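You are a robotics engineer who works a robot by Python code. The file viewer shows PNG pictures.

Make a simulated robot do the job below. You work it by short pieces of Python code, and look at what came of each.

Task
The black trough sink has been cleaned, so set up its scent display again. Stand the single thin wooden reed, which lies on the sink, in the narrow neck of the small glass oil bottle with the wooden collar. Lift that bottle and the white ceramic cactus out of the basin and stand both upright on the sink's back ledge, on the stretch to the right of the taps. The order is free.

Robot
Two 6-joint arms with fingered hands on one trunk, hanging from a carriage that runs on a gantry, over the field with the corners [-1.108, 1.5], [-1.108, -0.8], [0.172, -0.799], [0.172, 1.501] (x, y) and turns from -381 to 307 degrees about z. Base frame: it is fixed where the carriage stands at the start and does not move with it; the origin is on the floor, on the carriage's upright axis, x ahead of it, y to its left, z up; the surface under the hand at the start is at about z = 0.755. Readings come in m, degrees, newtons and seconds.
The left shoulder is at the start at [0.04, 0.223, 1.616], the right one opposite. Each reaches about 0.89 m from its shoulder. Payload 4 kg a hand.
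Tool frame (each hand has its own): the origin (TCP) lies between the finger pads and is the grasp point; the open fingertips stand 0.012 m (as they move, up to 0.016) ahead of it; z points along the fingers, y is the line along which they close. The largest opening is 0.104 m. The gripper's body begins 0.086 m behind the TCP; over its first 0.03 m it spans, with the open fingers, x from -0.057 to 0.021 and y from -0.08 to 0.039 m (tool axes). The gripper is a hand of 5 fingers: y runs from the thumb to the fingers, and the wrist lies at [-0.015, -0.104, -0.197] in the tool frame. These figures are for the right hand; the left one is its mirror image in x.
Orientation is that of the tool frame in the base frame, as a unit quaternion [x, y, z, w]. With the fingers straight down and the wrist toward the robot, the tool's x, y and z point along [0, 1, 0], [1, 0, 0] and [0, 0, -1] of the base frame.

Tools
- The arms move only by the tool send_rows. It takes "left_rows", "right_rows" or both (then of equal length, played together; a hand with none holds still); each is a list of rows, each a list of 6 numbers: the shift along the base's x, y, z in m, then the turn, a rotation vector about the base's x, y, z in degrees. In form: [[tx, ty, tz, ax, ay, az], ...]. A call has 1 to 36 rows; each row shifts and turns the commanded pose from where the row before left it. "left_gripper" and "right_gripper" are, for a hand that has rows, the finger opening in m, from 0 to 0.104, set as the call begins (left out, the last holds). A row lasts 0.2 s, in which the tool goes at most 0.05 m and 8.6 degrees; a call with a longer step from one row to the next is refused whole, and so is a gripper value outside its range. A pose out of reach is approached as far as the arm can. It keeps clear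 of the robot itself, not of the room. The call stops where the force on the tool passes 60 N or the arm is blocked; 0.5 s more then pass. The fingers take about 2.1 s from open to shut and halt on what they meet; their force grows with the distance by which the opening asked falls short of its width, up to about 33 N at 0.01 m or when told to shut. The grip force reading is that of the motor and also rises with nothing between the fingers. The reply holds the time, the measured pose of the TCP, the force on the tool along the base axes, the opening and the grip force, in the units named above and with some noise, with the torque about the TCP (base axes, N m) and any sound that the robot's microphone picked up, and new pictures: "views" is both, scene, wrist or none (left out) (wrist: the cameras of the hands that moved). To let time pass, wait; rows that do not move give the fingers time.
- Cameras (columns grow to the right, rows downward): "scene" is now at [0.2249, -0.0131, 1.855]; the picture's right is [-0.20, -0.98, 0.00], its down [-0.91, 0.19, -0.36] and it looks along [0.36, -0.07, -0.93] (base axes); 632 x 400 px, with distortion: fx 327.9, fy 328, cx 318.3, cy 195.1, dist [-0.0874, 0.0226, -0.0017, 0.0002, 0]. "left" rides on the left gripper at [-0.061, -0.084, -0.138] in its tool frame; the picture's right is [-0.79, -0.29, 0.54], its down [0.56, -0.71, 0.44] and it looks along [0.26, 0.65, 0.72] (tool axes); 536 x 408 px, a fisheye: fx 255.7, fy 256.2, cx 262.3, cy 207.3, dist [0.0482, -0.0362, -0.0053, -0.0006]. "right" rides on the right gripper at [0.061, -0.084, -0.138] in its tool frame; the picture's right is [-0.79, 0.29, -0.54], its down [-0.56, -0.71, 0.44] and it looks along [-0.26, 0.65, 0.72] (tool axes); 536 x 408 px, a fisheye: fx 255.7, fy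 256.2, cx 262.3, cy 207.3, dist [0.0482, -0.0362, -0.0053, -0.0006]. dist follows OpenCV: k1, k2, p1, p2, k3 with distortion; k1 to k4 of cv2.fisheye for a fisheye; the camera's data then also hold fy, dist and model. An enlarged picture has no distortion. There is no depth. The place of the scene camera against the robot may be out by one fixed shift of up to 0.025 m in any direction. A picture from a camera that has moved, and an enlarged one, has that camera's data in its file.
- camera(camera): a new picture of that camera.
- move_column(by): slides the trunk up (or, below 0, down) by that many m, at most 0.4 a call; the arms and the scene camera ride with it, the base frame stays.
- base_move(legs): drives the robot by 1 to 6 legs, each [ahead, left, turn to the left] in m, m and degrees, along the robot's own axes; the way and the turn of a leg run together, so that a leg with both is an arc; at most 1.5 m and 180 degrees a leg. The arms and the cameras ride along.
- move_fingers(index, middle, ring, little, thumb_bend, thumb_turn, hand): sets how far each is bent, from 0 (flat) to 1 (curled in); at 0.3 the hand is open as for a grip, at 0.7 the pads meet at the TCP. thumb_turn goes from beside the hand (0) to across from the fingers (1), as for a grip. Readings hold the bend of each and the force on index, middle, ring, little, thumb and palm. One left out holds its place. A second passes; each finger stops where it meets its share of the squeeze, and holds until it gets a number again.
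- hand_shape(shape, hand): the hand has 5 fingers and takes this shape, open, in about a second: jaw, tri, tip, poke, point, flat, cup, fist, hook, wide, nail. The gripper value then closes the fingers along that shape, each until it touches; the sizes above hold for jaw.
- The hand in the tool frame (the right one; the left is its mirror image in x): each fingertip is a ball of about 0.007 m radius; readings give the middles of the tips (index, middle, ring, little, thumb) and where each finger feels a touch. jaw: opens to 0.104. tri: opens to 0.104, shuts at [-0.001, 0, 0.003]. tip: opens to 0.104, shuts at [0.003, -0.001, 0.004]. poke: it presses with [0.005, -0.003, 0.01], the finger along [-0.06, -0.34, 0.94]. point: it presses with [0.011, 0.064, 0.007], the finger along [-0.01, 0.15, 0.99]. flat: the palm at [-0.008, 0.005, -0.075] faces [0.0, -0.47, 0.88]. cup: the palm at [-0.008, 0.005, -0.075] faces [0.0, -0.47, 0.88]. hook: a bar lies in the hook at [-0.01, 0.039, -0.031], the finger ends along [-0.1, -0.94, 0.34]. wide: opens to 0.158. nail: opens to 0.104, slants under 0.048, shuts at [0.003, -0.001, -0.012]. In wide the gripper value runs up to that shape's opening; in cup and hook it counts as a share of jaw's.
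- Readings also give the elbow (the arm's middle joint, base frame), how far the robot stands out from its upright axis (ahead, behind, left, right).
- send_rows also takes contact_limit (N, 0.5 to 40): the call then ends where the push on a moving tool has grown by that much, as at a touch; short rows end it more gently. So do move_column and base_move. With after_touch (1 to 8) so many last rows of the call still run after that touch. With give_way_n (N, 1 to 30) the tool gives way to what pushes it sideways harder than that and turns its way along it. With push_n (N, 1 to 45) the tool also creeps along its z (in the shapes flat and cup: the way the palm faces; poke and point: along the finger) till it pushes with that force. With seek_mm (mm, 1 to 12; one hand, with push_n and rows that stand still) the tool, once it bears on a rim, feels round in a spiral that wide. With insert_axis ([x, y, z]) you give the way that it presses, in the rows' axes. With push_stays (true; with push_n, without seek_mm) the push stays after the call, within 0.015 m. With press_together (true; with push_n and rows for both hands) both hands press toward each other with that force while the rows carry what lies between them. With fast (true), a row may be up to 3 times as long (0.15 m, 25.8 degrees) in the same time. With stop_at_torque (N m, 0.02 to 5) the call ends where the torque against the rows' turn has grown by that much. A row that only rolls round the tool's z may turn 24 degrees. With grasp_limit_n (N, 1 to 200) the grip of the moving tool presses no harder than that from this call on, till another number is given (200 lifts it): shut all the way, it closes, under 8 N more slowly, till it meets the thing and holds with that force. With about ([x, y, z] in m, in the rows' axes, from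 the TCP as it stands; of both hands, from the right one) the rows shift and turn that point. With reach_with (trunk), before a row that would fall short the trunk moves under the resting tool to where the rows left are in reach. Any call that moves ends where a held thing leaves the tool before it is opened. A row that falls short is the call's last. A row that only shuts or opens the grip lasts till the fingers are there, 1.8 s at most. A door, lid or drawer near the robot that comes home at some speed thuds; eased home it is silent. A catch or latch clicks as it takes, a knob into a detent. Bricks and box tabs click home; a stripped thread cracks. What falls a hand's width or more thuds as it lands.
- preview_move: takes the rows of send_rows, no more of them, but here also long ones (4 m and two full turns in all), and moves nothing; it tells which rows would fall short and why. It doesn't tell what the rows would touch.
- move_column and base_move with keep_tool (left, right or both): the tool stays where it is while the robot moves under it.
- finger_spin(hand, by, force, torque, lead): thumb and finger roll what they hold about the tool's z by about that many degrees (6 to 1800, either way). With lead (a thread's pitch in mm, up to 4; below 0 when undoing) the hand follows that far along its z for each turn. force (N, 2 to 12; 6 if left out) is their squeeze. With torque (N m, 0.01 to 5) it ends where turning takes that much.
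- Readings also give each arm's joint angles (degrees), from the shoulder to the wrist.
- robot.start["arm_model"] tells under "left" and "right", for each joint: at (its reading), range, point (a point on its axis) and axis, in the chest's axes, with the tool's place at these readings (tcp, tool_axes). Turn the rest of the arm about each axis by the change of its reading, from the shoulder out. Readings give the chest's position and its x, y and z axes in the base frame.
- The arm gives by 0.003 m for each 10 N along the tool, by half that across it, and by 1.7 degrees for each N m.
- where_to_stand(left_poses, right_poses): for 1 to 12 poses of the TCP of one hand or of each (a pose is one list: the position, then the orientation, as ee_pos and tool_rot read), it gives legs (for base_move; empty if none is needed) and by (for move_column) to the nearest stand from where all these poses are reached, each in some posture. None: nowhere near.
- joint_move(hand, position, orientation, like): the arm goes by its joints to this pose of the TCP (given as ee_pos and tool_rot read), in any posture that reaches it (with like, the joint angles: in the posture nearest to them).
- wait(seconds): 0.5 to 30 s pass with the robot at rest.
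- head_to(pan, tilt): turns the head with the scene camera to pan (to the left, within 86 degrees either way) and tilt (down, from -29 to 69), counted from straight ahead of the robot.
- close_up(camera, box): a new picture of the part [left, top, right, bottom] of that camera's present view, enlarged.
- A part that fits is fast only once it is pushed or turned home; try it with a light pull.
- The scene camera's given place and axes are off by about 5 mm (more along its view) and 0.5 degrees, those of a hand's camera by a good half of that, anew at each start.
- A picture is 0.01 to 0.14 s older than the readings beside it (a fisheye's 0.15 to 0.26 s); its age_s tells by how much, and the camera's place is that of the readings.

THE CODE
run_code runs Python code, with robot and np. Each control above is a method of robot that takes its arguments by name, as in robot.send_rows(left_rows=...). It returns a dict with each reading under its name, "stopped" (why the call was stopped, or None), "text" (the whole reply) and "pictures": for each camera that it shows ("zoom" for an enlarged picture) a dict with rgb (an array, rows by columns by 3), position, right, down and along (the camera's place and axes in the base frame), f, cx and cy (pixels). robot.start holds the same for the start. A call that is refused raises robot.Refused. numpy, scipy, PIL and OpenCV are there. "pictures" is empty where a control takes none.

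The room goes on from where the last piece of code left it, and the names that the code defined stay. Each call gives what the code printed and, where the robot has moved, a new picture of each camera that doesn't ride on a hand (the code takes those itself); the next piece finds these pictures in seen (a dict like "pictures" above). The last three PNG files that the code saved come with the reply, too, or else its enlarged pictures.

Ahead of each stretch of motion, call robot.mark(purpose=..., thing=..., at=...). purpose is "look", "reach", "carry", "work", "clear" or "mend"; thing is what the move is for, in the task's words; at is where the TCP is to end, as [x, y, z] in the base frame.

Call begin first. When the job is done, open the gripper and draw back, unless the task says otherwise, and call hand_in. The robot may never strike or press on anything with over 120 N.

Request:
begin()

```text
The code runs in /workdir/runs/start0.
time: 0.0
left_ee_pos: [0.5924, 0.4239, 1.1431]
left_tool_rot: [0.708, 0.706, 0.0, 0.0]
left_ft_force: [-0.6, 0.3, -0.7]
left_wrist_torque: [-0.01, -0.02, -0.01]
left_opening: 0.1034
left_grip_force: 0.1
left_shape: jaw
left_bend: [0.3, 0.3, 0.3, 0.3, 0.3, 0.98]
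left_finger forces: [0.0, 0.1, 0.1, 0.1, 0.1, 0.0]
left_fingertips: [[-0.0105, 0.0579, 0.003], [0.0094, 0.0589, 0.003], [0.031, 0.0584, -0.0005], [0.0545, 0.0553, -0.0182], [-0.0002, -0.0585, 0.0014]]
left_joint angles: [21.2, 20.2, 0.0, 76.4, 22.2, -61.5, -5.3]
left_elbow: [0.1866, 0.3441, 1.3248]
right_ee_pos: [0.3478, -0.5365, 1.1424]
right_tool_rot: [0.707, 0.707, -0.001, 0.0]
right_ft_force: [0.2, -0.1, -0.3]
right_wrist_torque: [0.0, 0.0, -0.06]
right_opening: 0.1034
right_grip_force: 0.2
right_shape: jaw
right_bend: [0.3, 0.3, 0.3, 0.3, 0.3, 0.98]
right_finger forces: [0.0, 0.0, 0.1, 0.1, 0.0, 0.0]
right_fingertips: [[0.0112, 0.0577, 0.0026], [-0.01, 0.0596, 0.0041], [-0.0312, 0.0589, -0.0002], [-0.0552, 0.0556, -0.0179], [-0.0004, -0.0595, 0.0017]]
right_joint angles: [-48.9, 74.4, 0.0, 102.4, 16.5, -14.1, 58.3]
right_elbow: [-0.0105, -0.5552, 1.5309]
trunk travel left (down, up): [-0.789, 0.011]
robot x, y, heading: [0.0003, -0.0004, 0.1]
stands out: [0.668, 0.094, 0.487, 0.622]
chest position: [-0.0003, -0.0001, 1.6157]
chest axes: [[1.0, 0.0, 0.0], [0.0, 1.0, 0.0], [0.0, 0.0, 1.0]]
head pan, tilt: [-11.5, 68.8]
at 0 s; pictures: scene
```

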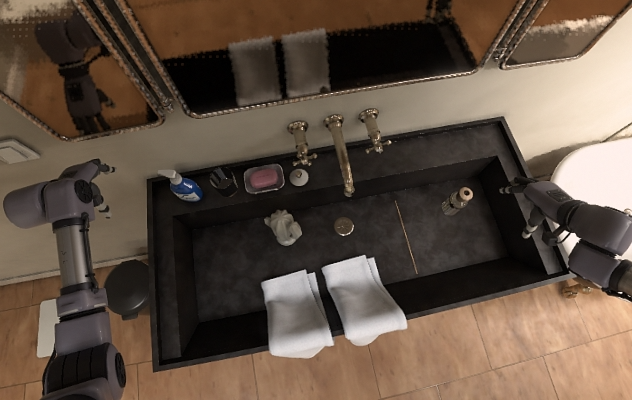

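```python
import json
s=robot.start
print({k:(v if k not in('pictures','text') else None) for k,v in s.items()})
p=s['pictures']['scene']
print({k:v for k,v in p.items() if k!='rgb'})
from PIL import Image
r=robot.close_up(camera='scene',box=[380,150,500,290]); Image.fromarray(r['pictures']['zoom']['rgb']).save('a.png'); Z1=r['pictures']['zoom']
print({k:v for k,v in Z1.items() if k!='rgb'}, Z1['rgb'].shape)
r=robot.close_up(camera='scene',box=[240,180,340,270]); Image.fromarray(r['pictures']['zoom']['rgb']).save('b.png'); Z2=r['pictures']['zoom']
r=robot.close_up(camera='scene',box=[340,90,540,220]); Image.fromarray(r['pictures']['zoom']['rgb']).save('c.png'); Z3=r['pictures']['zoom']
```

```text
{'stopped': None, 'text': None, 'time': 0.0, 'left_ee_pos': [0.5924, 0.4239, 1.1431], 'left_tool_rot': [0.708, 0.706, 0.0, 0.0], 'left_ft_force': [-0.6, 0.3, -0.7], 'left_wrist_torque': [-0.01, -0.02, -0.01], 'left_opening': 0.1034, 'left_grip_force': 0.1, 'left_shape': 'jaw', 'left_bend': [0.3, 0.3, 0.3, 0.3, 0.3, 0.98], 'left_finger forces': [0.0, 0.1, 0.1, 0.1, 0.1, 0.0], 'left_fingertips': [[-0.0105, 0.0579, 0.003], [0.0094, 0.0589, 0.003], [0.031, 0.0584, -0.0005], [0.0545, 0.0553, -0.0182], [-0.0002, -0.0585, 0.0014]], 'left_joint angles': [21.2, 20.2, 0.0, 76.4, 22.2, -61.5, -5.3], 'left_elbow': [0.1866, 0.3441, 1.3248], 'right_ee_pos': [0.3478, -0.5365, 1.1424], 'right_tool_rot': [0.707, 0.707, -0.001, 0.0], 'right_ft_force': [0.2, -0.1, -0.3], 'right_wrist_torque': [0.0, 0.0, -0.06], 'right_opening': 0.1034, 'right_grip_force': 0.2, 'right_shape': 'jaw', 'right_bend': [0.3, 0.3, 0.3, 0.3, 0.3, 0.98], 'right_finger forces': [0.0, 0.0, 0.1, 0.1, 0.0, 0.0], 'right_fingertips': [[0.0112, 0.0577, 0.0026], [-0.01, 0.0596, 0.0041], [-0.0312, 0.0589, -0.0002], [-0.0552, 0.0556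, -0.0179], [-0.0004, -0.0595, 0.0017]], 'right_joint angles': [-48.9, 74.4, 0.0, 102.4, 16.5, -14.1, 58.3], 'right_elbow': [-0.0105, -0.5552, 1.5309], 'trunk travel left (down, up)': [-0.789, 0.011], 'robot x, y, heading': [0.0003, -0.0004, 0.1], 'stands out': [0.668, 0.094, 0.487, 0.622], 'chest position': [-0.0003, -0.0001, 1.6157], 'chest axes': [[1.0, 0.0, 0.0], [0.0, 1.0, 0.0], [0.0, 0.0, 1.0]], 'head pan, tilt': [-11.5, 68.8], 'pictures': None, 'arm_model': {'left': {'at': [21.16, 20.23, 0.0, 76.39, 22.25, -61.46, -5.31], 'range': [[-66.0, 170.0], [-23.0, 147.0], [0.0, 0.0], [2.0, 144.0], [-164.0, 164.0], [-115.0, 115.0], [-172.0, 172.0]], 'point': [[0.04, 0.1524, 0.0], [0.04, 0.223, 0.0], [0.075, 0.2587, -0.0903], [0.1848, 0.342, -0.2902], [0.2856, 0.3602, -0.3042], [0.488, 0.4396, -0.2773], [0.5211, 0.4396, -0.3212]], 'axis': [[0.0, -1.0, 0.0], [0.9326, 0.0, 0.3609], [0.0, 0.0, 0.0], [0.1248, -0.9383, -0.3225], [-0.9861, -0.0814, -0.1448], [0.074, -0.9957, 0.0557], [-0.6018, -0.0001, 0.7986]], 'slides': [False, False, False, False, False, False, False], 'tcp': [0.5925, 0.4246, -0.4745], 'tool_axes': [[0.0, 1.0, 0.0001], [1.0, 0.0, 0.0], [0.0, 0.0001, -1.0]]}, 'right': {'at': [-48.88, 74.4, 0.0, 102.42, 16.51, -14.09, 58.33], 'range': [[-66.0, 170.0], [-23.0, 147.0], [0.0, 0.0], [2.0, 144.0], [-164.0, 164.0], [-115.0, 115.0], [-172.0, 172.0]], 'point': [[0.04, -0.1523, 0.0], [0.04, -0.223, 0.0], [0.0191, -0.3224, -0.0182], [-0.0098, -0.5544, -0.0836], [0.0563, -0.5624, -0.1627], [0.2429, -0.5518, -0.2772], [0.276, -0.5518, -0.3211]], 'axis': [[0.0, -1.0, 0.0], [-0.6576, 0.0, 0.7533], [0.0, 0.0, 0.0], [0.7256, -0.2688, 0.6334], [0.6858, 0.2072, -0.6977], [0.6797, -0.525, 0.5122], [0.6018, 0.0, -0.7986]], 'slides': [False, False, False, False, False, False, False],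 'tcp': [0.3473, -0.5368, -0.4744], 'tool_axes': [[0.0, 1.0, 0.0], [1.0, 0.0, 0.0], [0.0, 0.0, -1.0]]}}}
{'position': array([ 0.2249, -0.0131,  1.855 ]), 'right': array([-0.1986, -0.9801,  0.    ]), 'down': array([-0.9135,  0.1851, -0.3624]), 'along': array([ 0.3551, -0.072 , -0.932 ]), 'f': 327.9, 'cx': 318.3, 'cy': 195.1, 'fy': 328.0, 'dist': array([-0.0874,  0.0226, -0.0017,  0.0002,  0.    ]), 'model': 'radial', 'age_s': 0.039}
{'position': array([ 0.2249, -0.0131,  1.855 ]), 'right': array([-0.1986, -0.9801,  0.    ]), 'down': array([-0.9135,  0.1851, -0.3624]), 'along': array([ 0.3551, -0.072 , -0.932 ]), 'f': 897.9, 'cx': -26.2, 'cy': 126.2, 'age_s': 0.027} (396, 632, 3)
at 3 s; pictures: a.png, b.png, c.png
```

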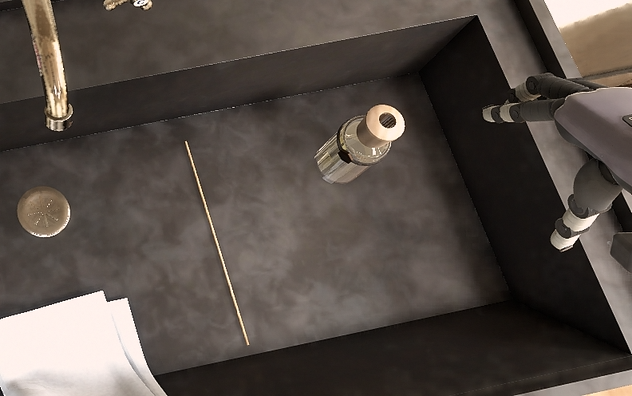

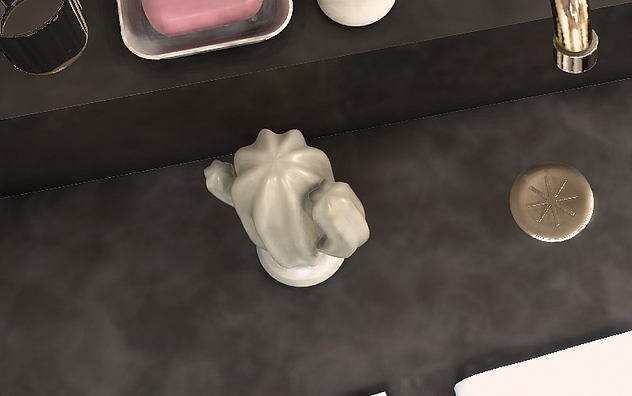

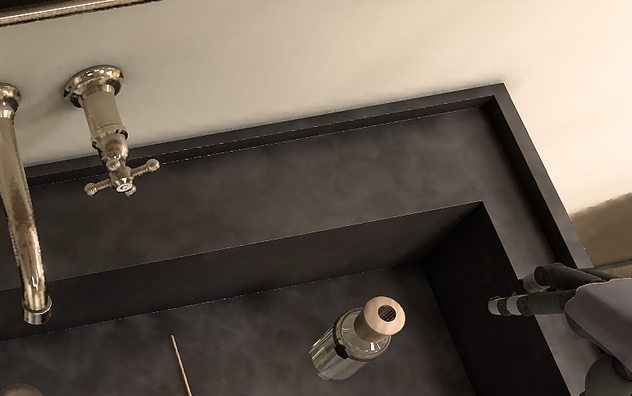

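```python
R0=robot.camera(camera='right')['pictures']['right']; Image.fromarray(R0['rgb']).resize((1072,816),Image.LANCZOS).save('a.png')
L0=robot.camera(camera='left')['pictures']['left']; Image.fromarray(L0['rgb']).resize((1072,816),Image.LANCZOS).save('b.png')
S0=robot.camera(camera='scene')['pictures']['scene']; Image.fromarray(S0['rgb']).resize((1264,800),Image.LANCZOS).save('c.png')
for P in (R0,L0): print({k:v for k,v in P.items() if k!='rgb'})
```

```text
{'position': array([ 0.2625, -0.4751,  1.2794]), 'right': array([ 0.289 , -0.7887,  0.5426]), 'down': array([-0.707 , -0.558 , -0.4345]), 'along': array([ 0.6455, -0.258 , -0.7189]), 'f': 255.7, 'cx': 262.3, 'cy': 207.3, 'fy': 256.2, 'dist': array([ 0.0482, -0.0362, -0.0053, -0.0006]), 'model': 'fisheye', 'age_s': 0.193}
{'position': array([0.5093, 0.3638, 1.2795]), 'right': array([-0.2889, -0.7887, -0.5426]), 'down': array([-0.7054,  0.5585, -0.4364]), 'along': array([ 0.6473,  0.2567, -0.7177]), 'f': 255.7, 'cx': 262.3, 'cy': 207.3, 'fy': 256.2, 'dist': array([ 0.0482, -0.0362, -0.0053, -0.0006]), 'model': 'fisheye', 'age_s': 0.216}
at 3 s; pictures: a.png, b.png, c.png
```

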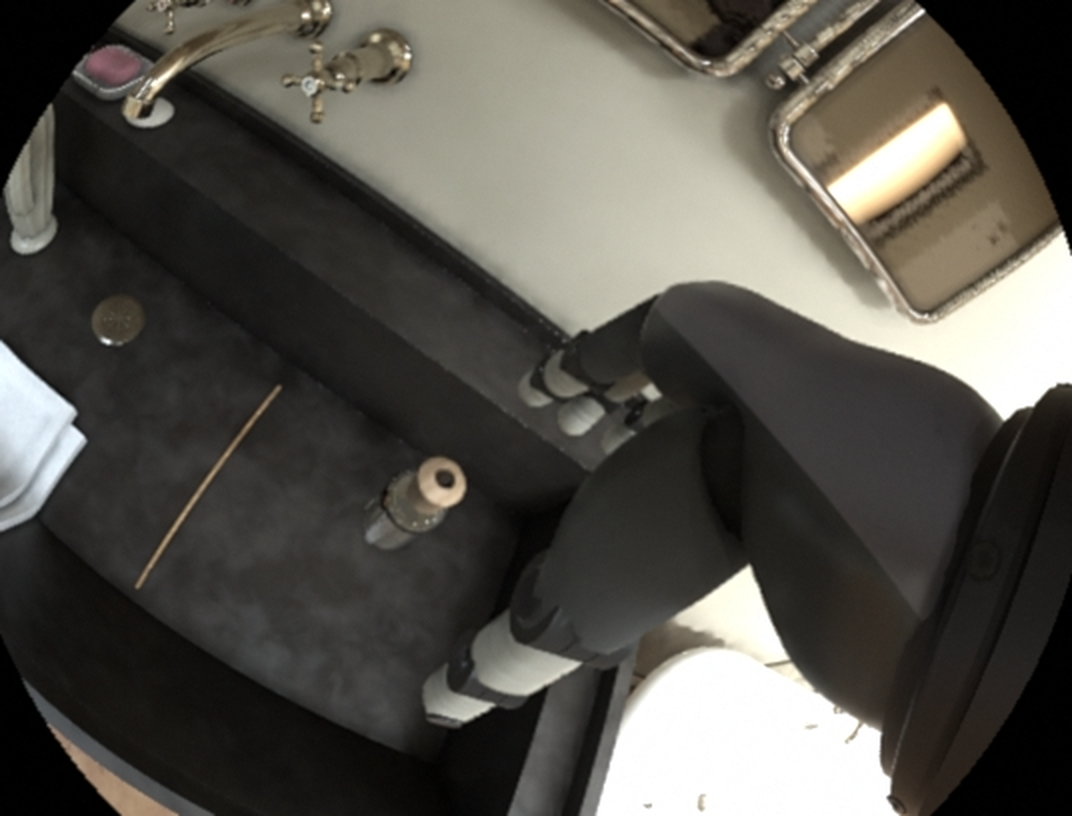

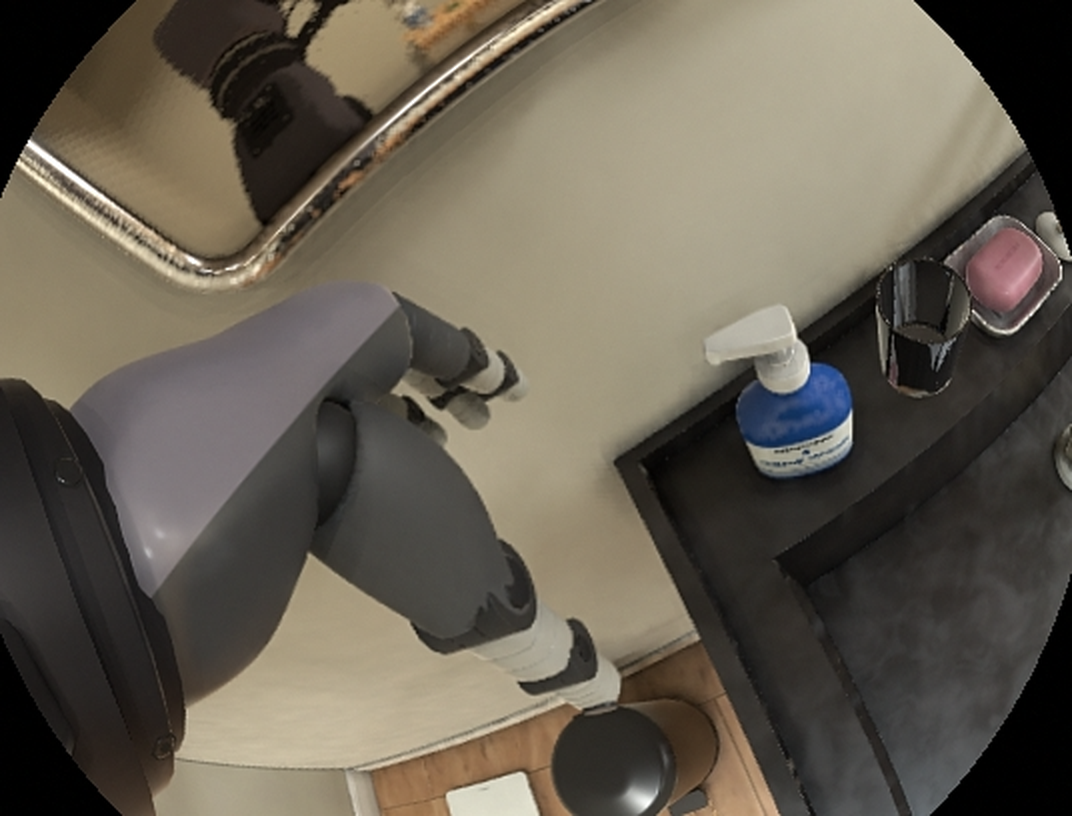

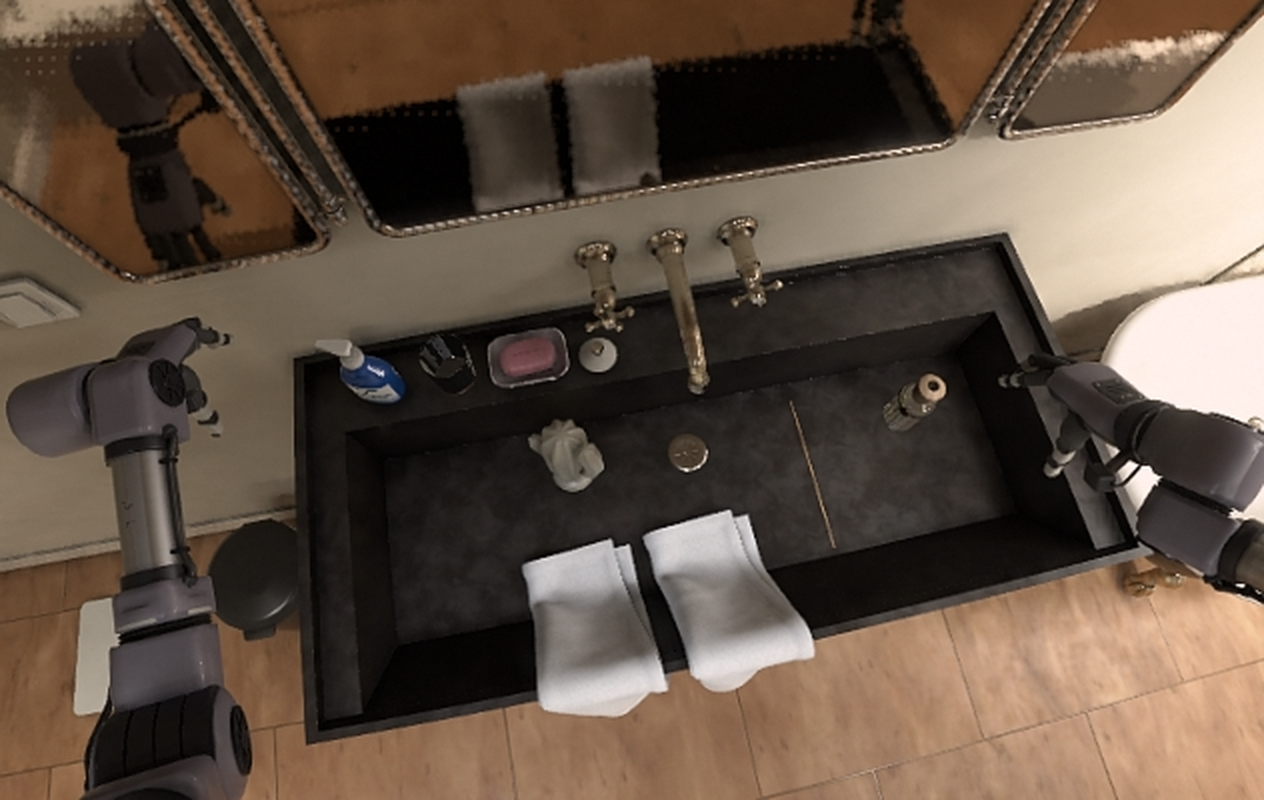

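```python
import cv2
from scipy.spatial.transform import Rotation as Rot
from PIL import ImageDraw
def ray(P,u,v):
    f=P['f']; fy=P.get('fy',f)
    K=np.array([[f,0,P['cx']],[0,fy,P['cy']],[0,0,1.]])
    pt=np.array([[[u,v]]],float)
    m=P.get('model')
    if m=='fisheye': x,y=cv2.fisheye.undistortPoints(pt,K,np.array(P['dist'],float)).ravel()
    elif m=='radial': x,y=cv2.undistortPoints(pt,K,np.array(P['dist'],float)).ravel()
    else: x,y=(u-P['cx'])/f,(v-P['cy'])/fy
    d=x*np.array(P['right'])+y*np.array(P['down'])+np.array(P['along'])
    return np.array(P['position'],float),d/np.linalg.norm(d)
def proj(P,X):
    d=np.array(X,float)-P['position']
    c=np.array([d@P['right'],d@P['down'],d@P['along']])
    f=P['f']; fy=P.get('fy',f)
    K=np.array([[f,0,P['cx']],[0,fy,P['cy']],[0,0,1.]])
    m=P.get('model')
    if m=='fisheye': return cv2.fisheye.projectPoints(c.reshape(1,1,3),np.zeros(3),np.zeros(3),K,np.array(P['dist'],float))[0].ravel()
    if m=='radial': return cv2.projectPoints(c.reshape(1,1,3),np.zeros(3),np.zeros(3),K,np.array(P['dist'],float))[0].ravel()
    return np.array([P['cx']+f*c[0]/c[2],P['cy']+fy*c[1]/c[2]])
def onz(P,u,v,z):
    o,d=ray(P,u,v); return o+d*(z-o[2])/d[2]
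def tri(*obs):
    A=np.zeros((3,3));b=np.zeros(3);rs=[]
    for P,u,v in obs:
        o,d=ray(P,u,v);M=np.eye(3)-np.outer(d,d);A+=M;b+=M@o;rs.append((o,M))
    X=np.linalg.solve(A,b)
    return X.round(4),[round(float(np.linalg.norm(M@(X-o))),4) for o,M in rs]
def zoom(cam,box,name=None,sc=1):
    P=robot.close_up(camera=cam,box=[int(b) for b in box])['pictures']['zoom']
    if name: save(P,name,sc)
    return P
def save(P,name,sc=1):
    im=Image.fromarray(P['rgb'])
    if sc!=1: im=im.resize((int(im.width*sc),int(im.height*sc)),Image.LANCZOS)
    im.save(name)
np.set_printoptions(precision=4,suppress=True)
RZ1=zoom('right',[170,215,250,285],'a.png',2)
RZ2=zoom('right',[50,180,160,305],'b.png',2)
SZ1=zoom('scene',[430,178,490,222],'c.png',2)
for P in (RZ1,RZ2,SZ1): print(P['rgb'].shape,P['f'])
```

```text
(536, 536, 3) 1584.1
(536, 536, 3) 733.9
(396, 632, 3) 2876.4
at 3 s; pictures: a.png, b.png, c.png
```

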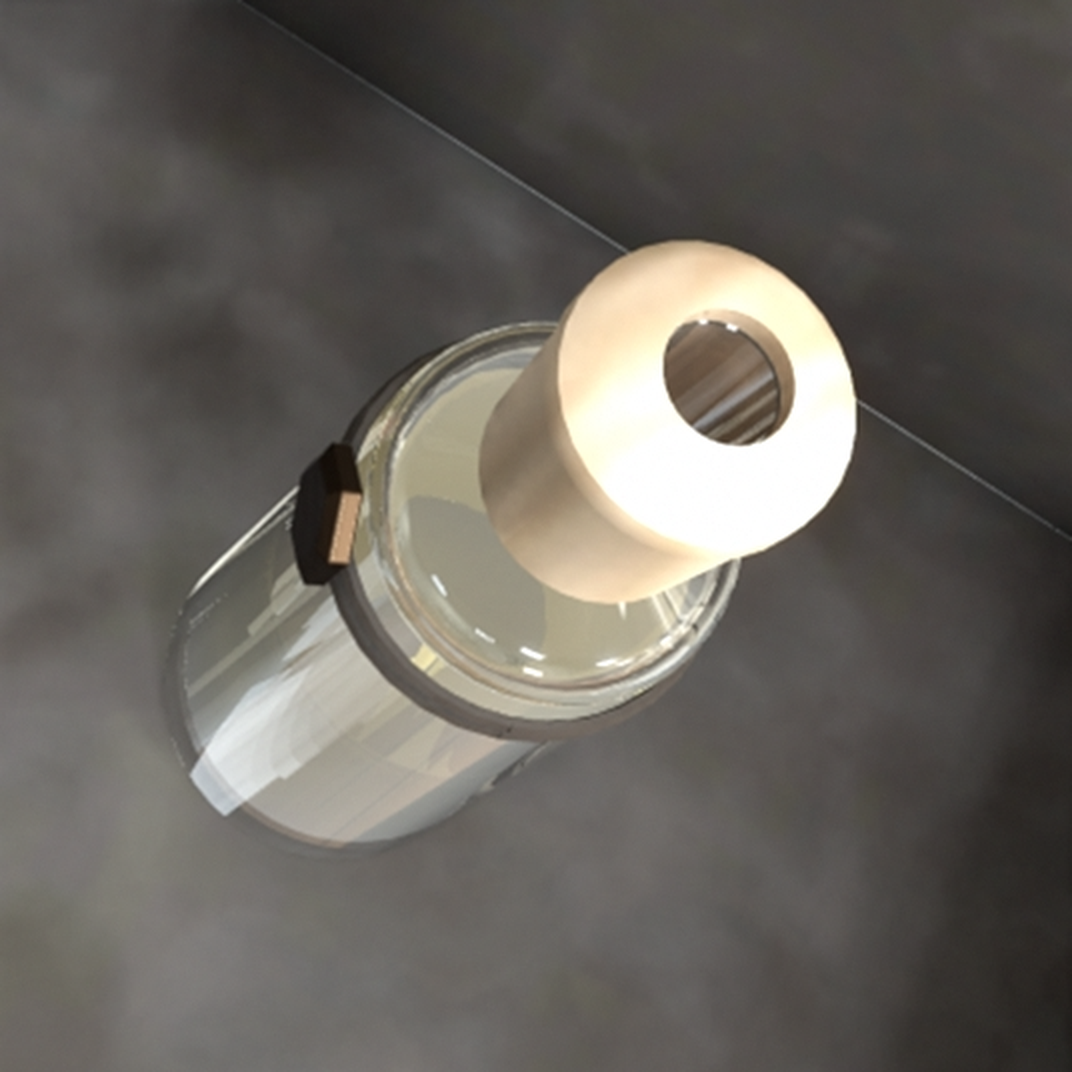

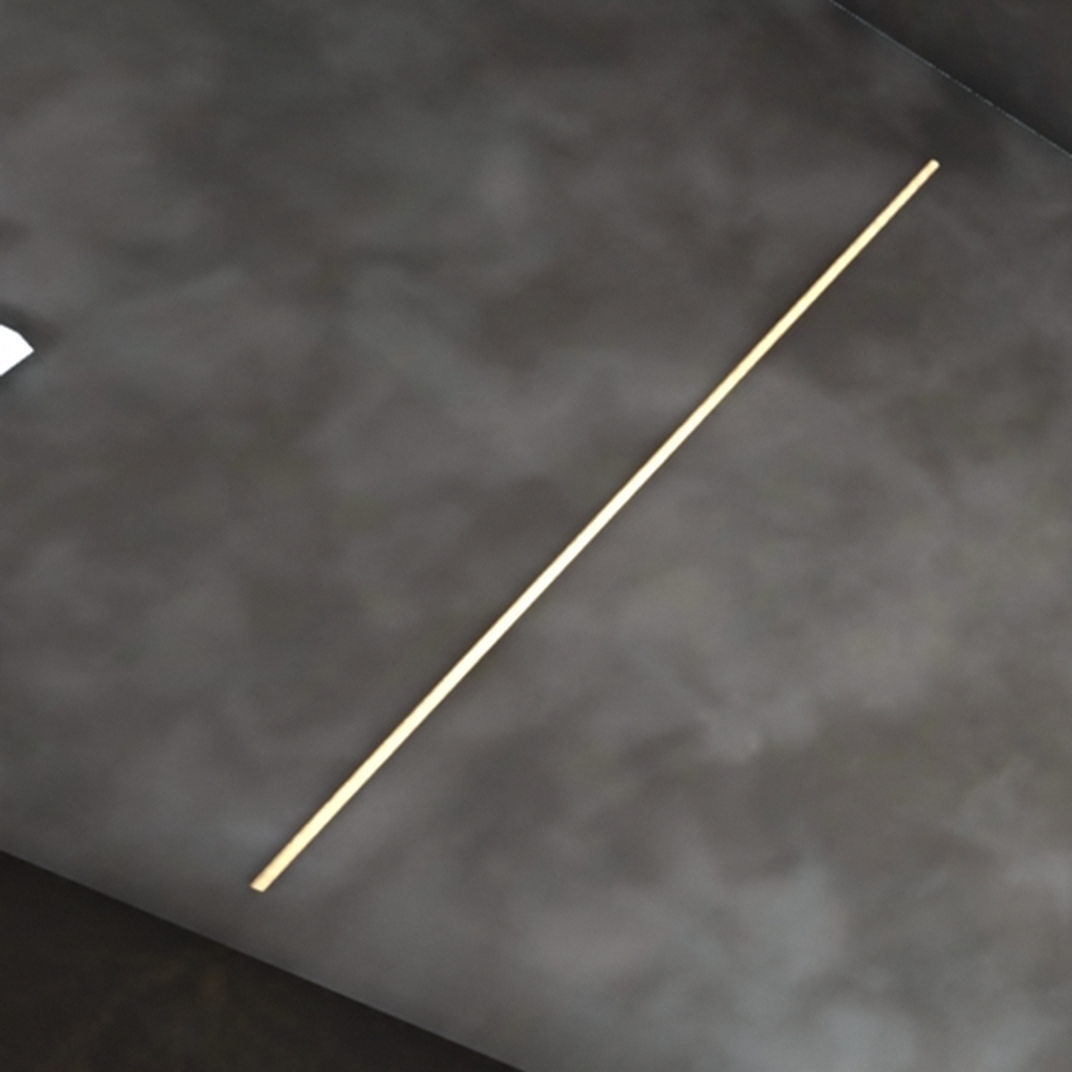

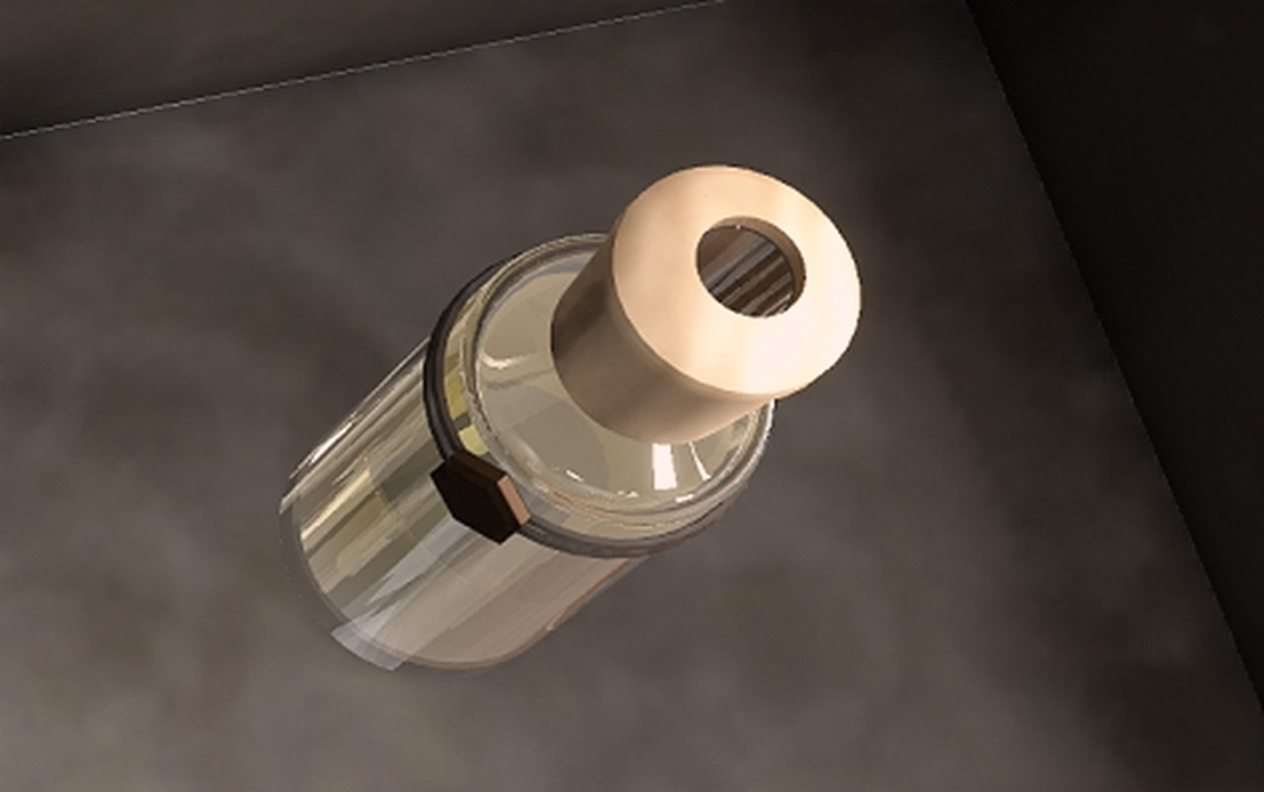

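```python
def h(u,v,s=2): return (u+.5)/s-.5,(v+.5)/s-.5
print('mouth',tri((RZ1,*h(729,377)),(SZ1,*h(751,267))))
print('reed far',tri((RZ2,*h(935,162)),(Z1,186.5,141.5)))
print('reed near',tri((RZ2,*h(257,888)),(Z1,248,345)))
print('drain',tri((R0,*h(118,319)),(Z1,44,211)))
for nm,a in (('far',(RZ2,*h(935,162))),('near',(RZ2,*h(257,888)))): print(nm,onz(*a,0.757))
for nm,a in (('far',(Z1,186.5,141.5)),('near',(Z1,248,345))): print(nm,onz(*a,0.757))
def tips(r,hd):
    R=Rot.from_quat(r[hd+'_tool_rot']); return np.array(r[hd+'_ee_pos'])+R.apply(np.array(r[hd+'_fingertips']))
SZ2=zoom('scene',[485,165,565,245]); SZ3=zoom('scene',[70,150,150,230])
def mark(P,pts,name,sc=2):
    im=Image.fromarray(P['rgb']); im=im.resize((im.width*sc,im.height*sc),Image.LANCZOS); d=ImageDraw.Draw(im)
    for X in pts:
        u,v=(proj(P,X)+.5)*sc-.5; d.line([u-6,v,u+6,v],fill=(0,255,0)); d.line([u,v-6,u,v+6],fill=(0,255,0))
    im.save(name)
mark(SZ2,tips(s,'right'),'a.png'); mark(SZ3,tips(s,'left'),'b.png')
RZ3=zoom('right',[190,150,350,380]); mark(RZ3,tips(s,'right'),'c.png')
```

```text
mouth (array([ 0.5142, -0.5766,  0.8566]), [0.0004, 0.0004])
reed far (array([ 0.5732, -0.3733,  0.726 ]), [0.0039, 0.0039])
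reed near (array([ 0.2937, -0.3721,  0.7335]), [0.0102, 0.0102])
drain (array([ 0.5108, -0.1627,  0.7396]), [0.0065, 0.0065])
far [ 0.5519 -0.3778  0.757 ]
near [ 0.2827 -0.3772  0.757 ]
far [ 0.5672 -0.3654  0.757 ]
near [ 0.3022 -0.3641  0.757 ]
at 3 s; pictures: a.png, b.png, c.png
```

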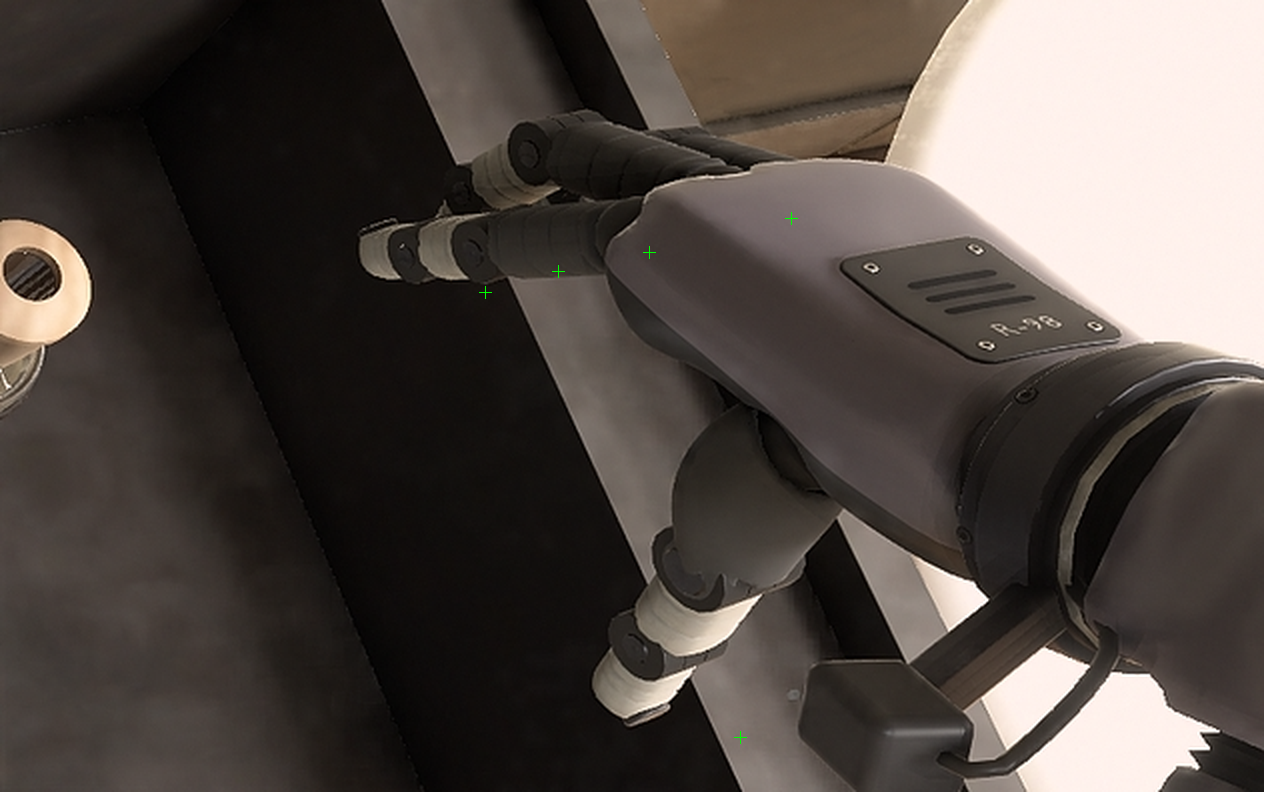

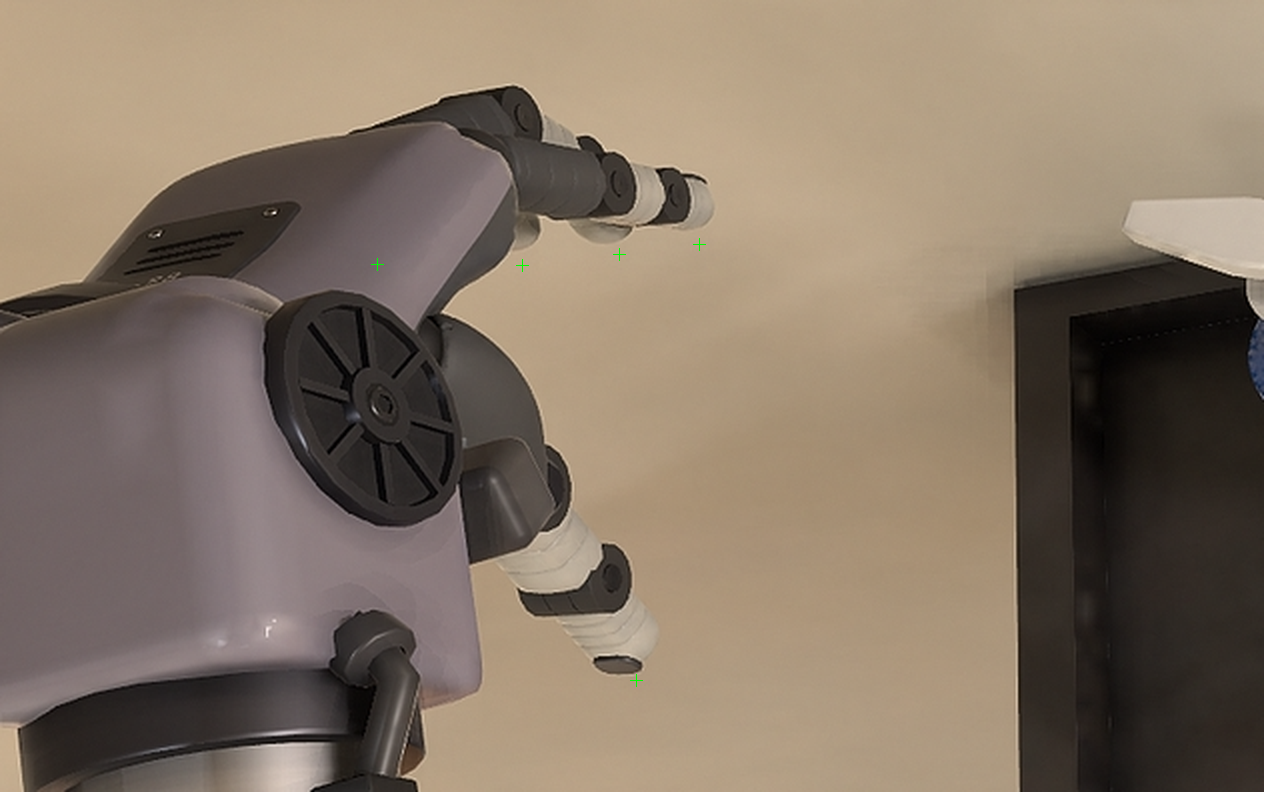

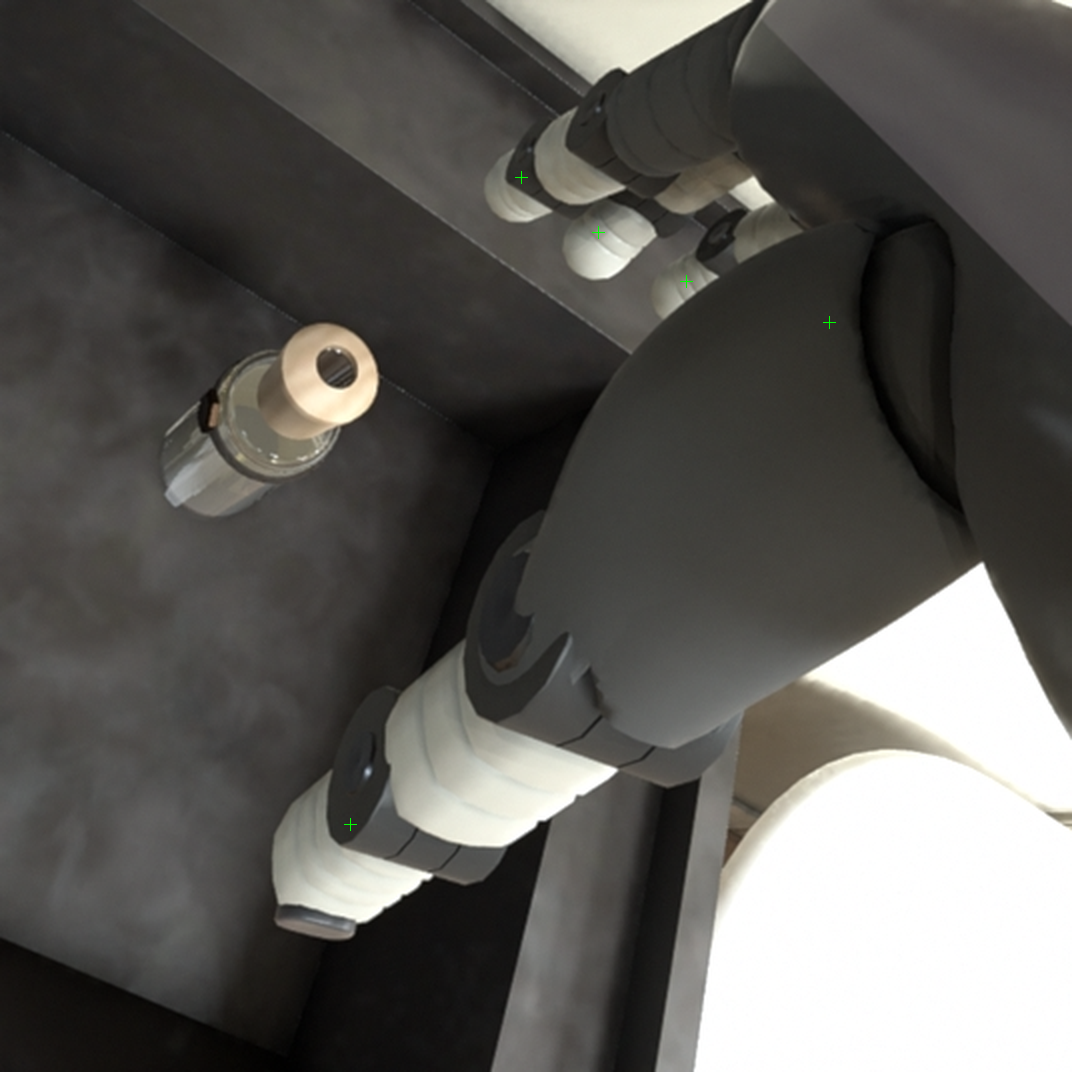

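```python
def cz(cam,P0,uv,half):
    u,v=uv; W=P0['rgb'].shape[1];H=P0['rgb'].shape[0]
    hw=half*(1.6 if cam=='scene' else 1)
    return zoom(cam,[max(0,u-hw),max(0,v-half),min(W,u+hw),min(H,v+half)])
def mosaic(Ps,name,cols=2,grid=True):
    w=max(P['rgb'].shape[1] for P in Ps);hh=max(P['rgb'].shape[0] for P in Ps)
    im=Image.new('RGB',(w*cols,hh*((len(Ps)+cols-1)//cols)))
    for i,P in enumerate(Ps):
        a=(255*(P['rgb']/255.)**0.7).astype(np.uint8)
        im.paste(Image.fromarray(a),((i%cols)*w,(i//cols)*hh))
    im.save(name); print(name,'cell',w,hh)
A=[cz('scene',S0,(378,147),18),cz('right',R0,(155,42),28),cz('scene',S0,(344,226),18),cz('right',R0,(59,160),28)]
mosaic(A,'a.png')
B=[cz('scene',S0,(160,185),22),cz('left',L0,(318,235),28),cz('scene',S0,(182,222),22),cz('left',L0,(395,285),28)]
mosaic(B,'b.png')
C=[cz('scene',S0,(490,165),22),cz('right',R0,(275,245),35),cz('scene',S0,(264,178),18),cz('left',L0,(500,137),32)]
mosaic(C,'c.png')
```

```text
a.png cell 632 536
b.png cell 632 536
c.png cell 632 536
at 3 s; pictures: a.png, b.png, c.png
```

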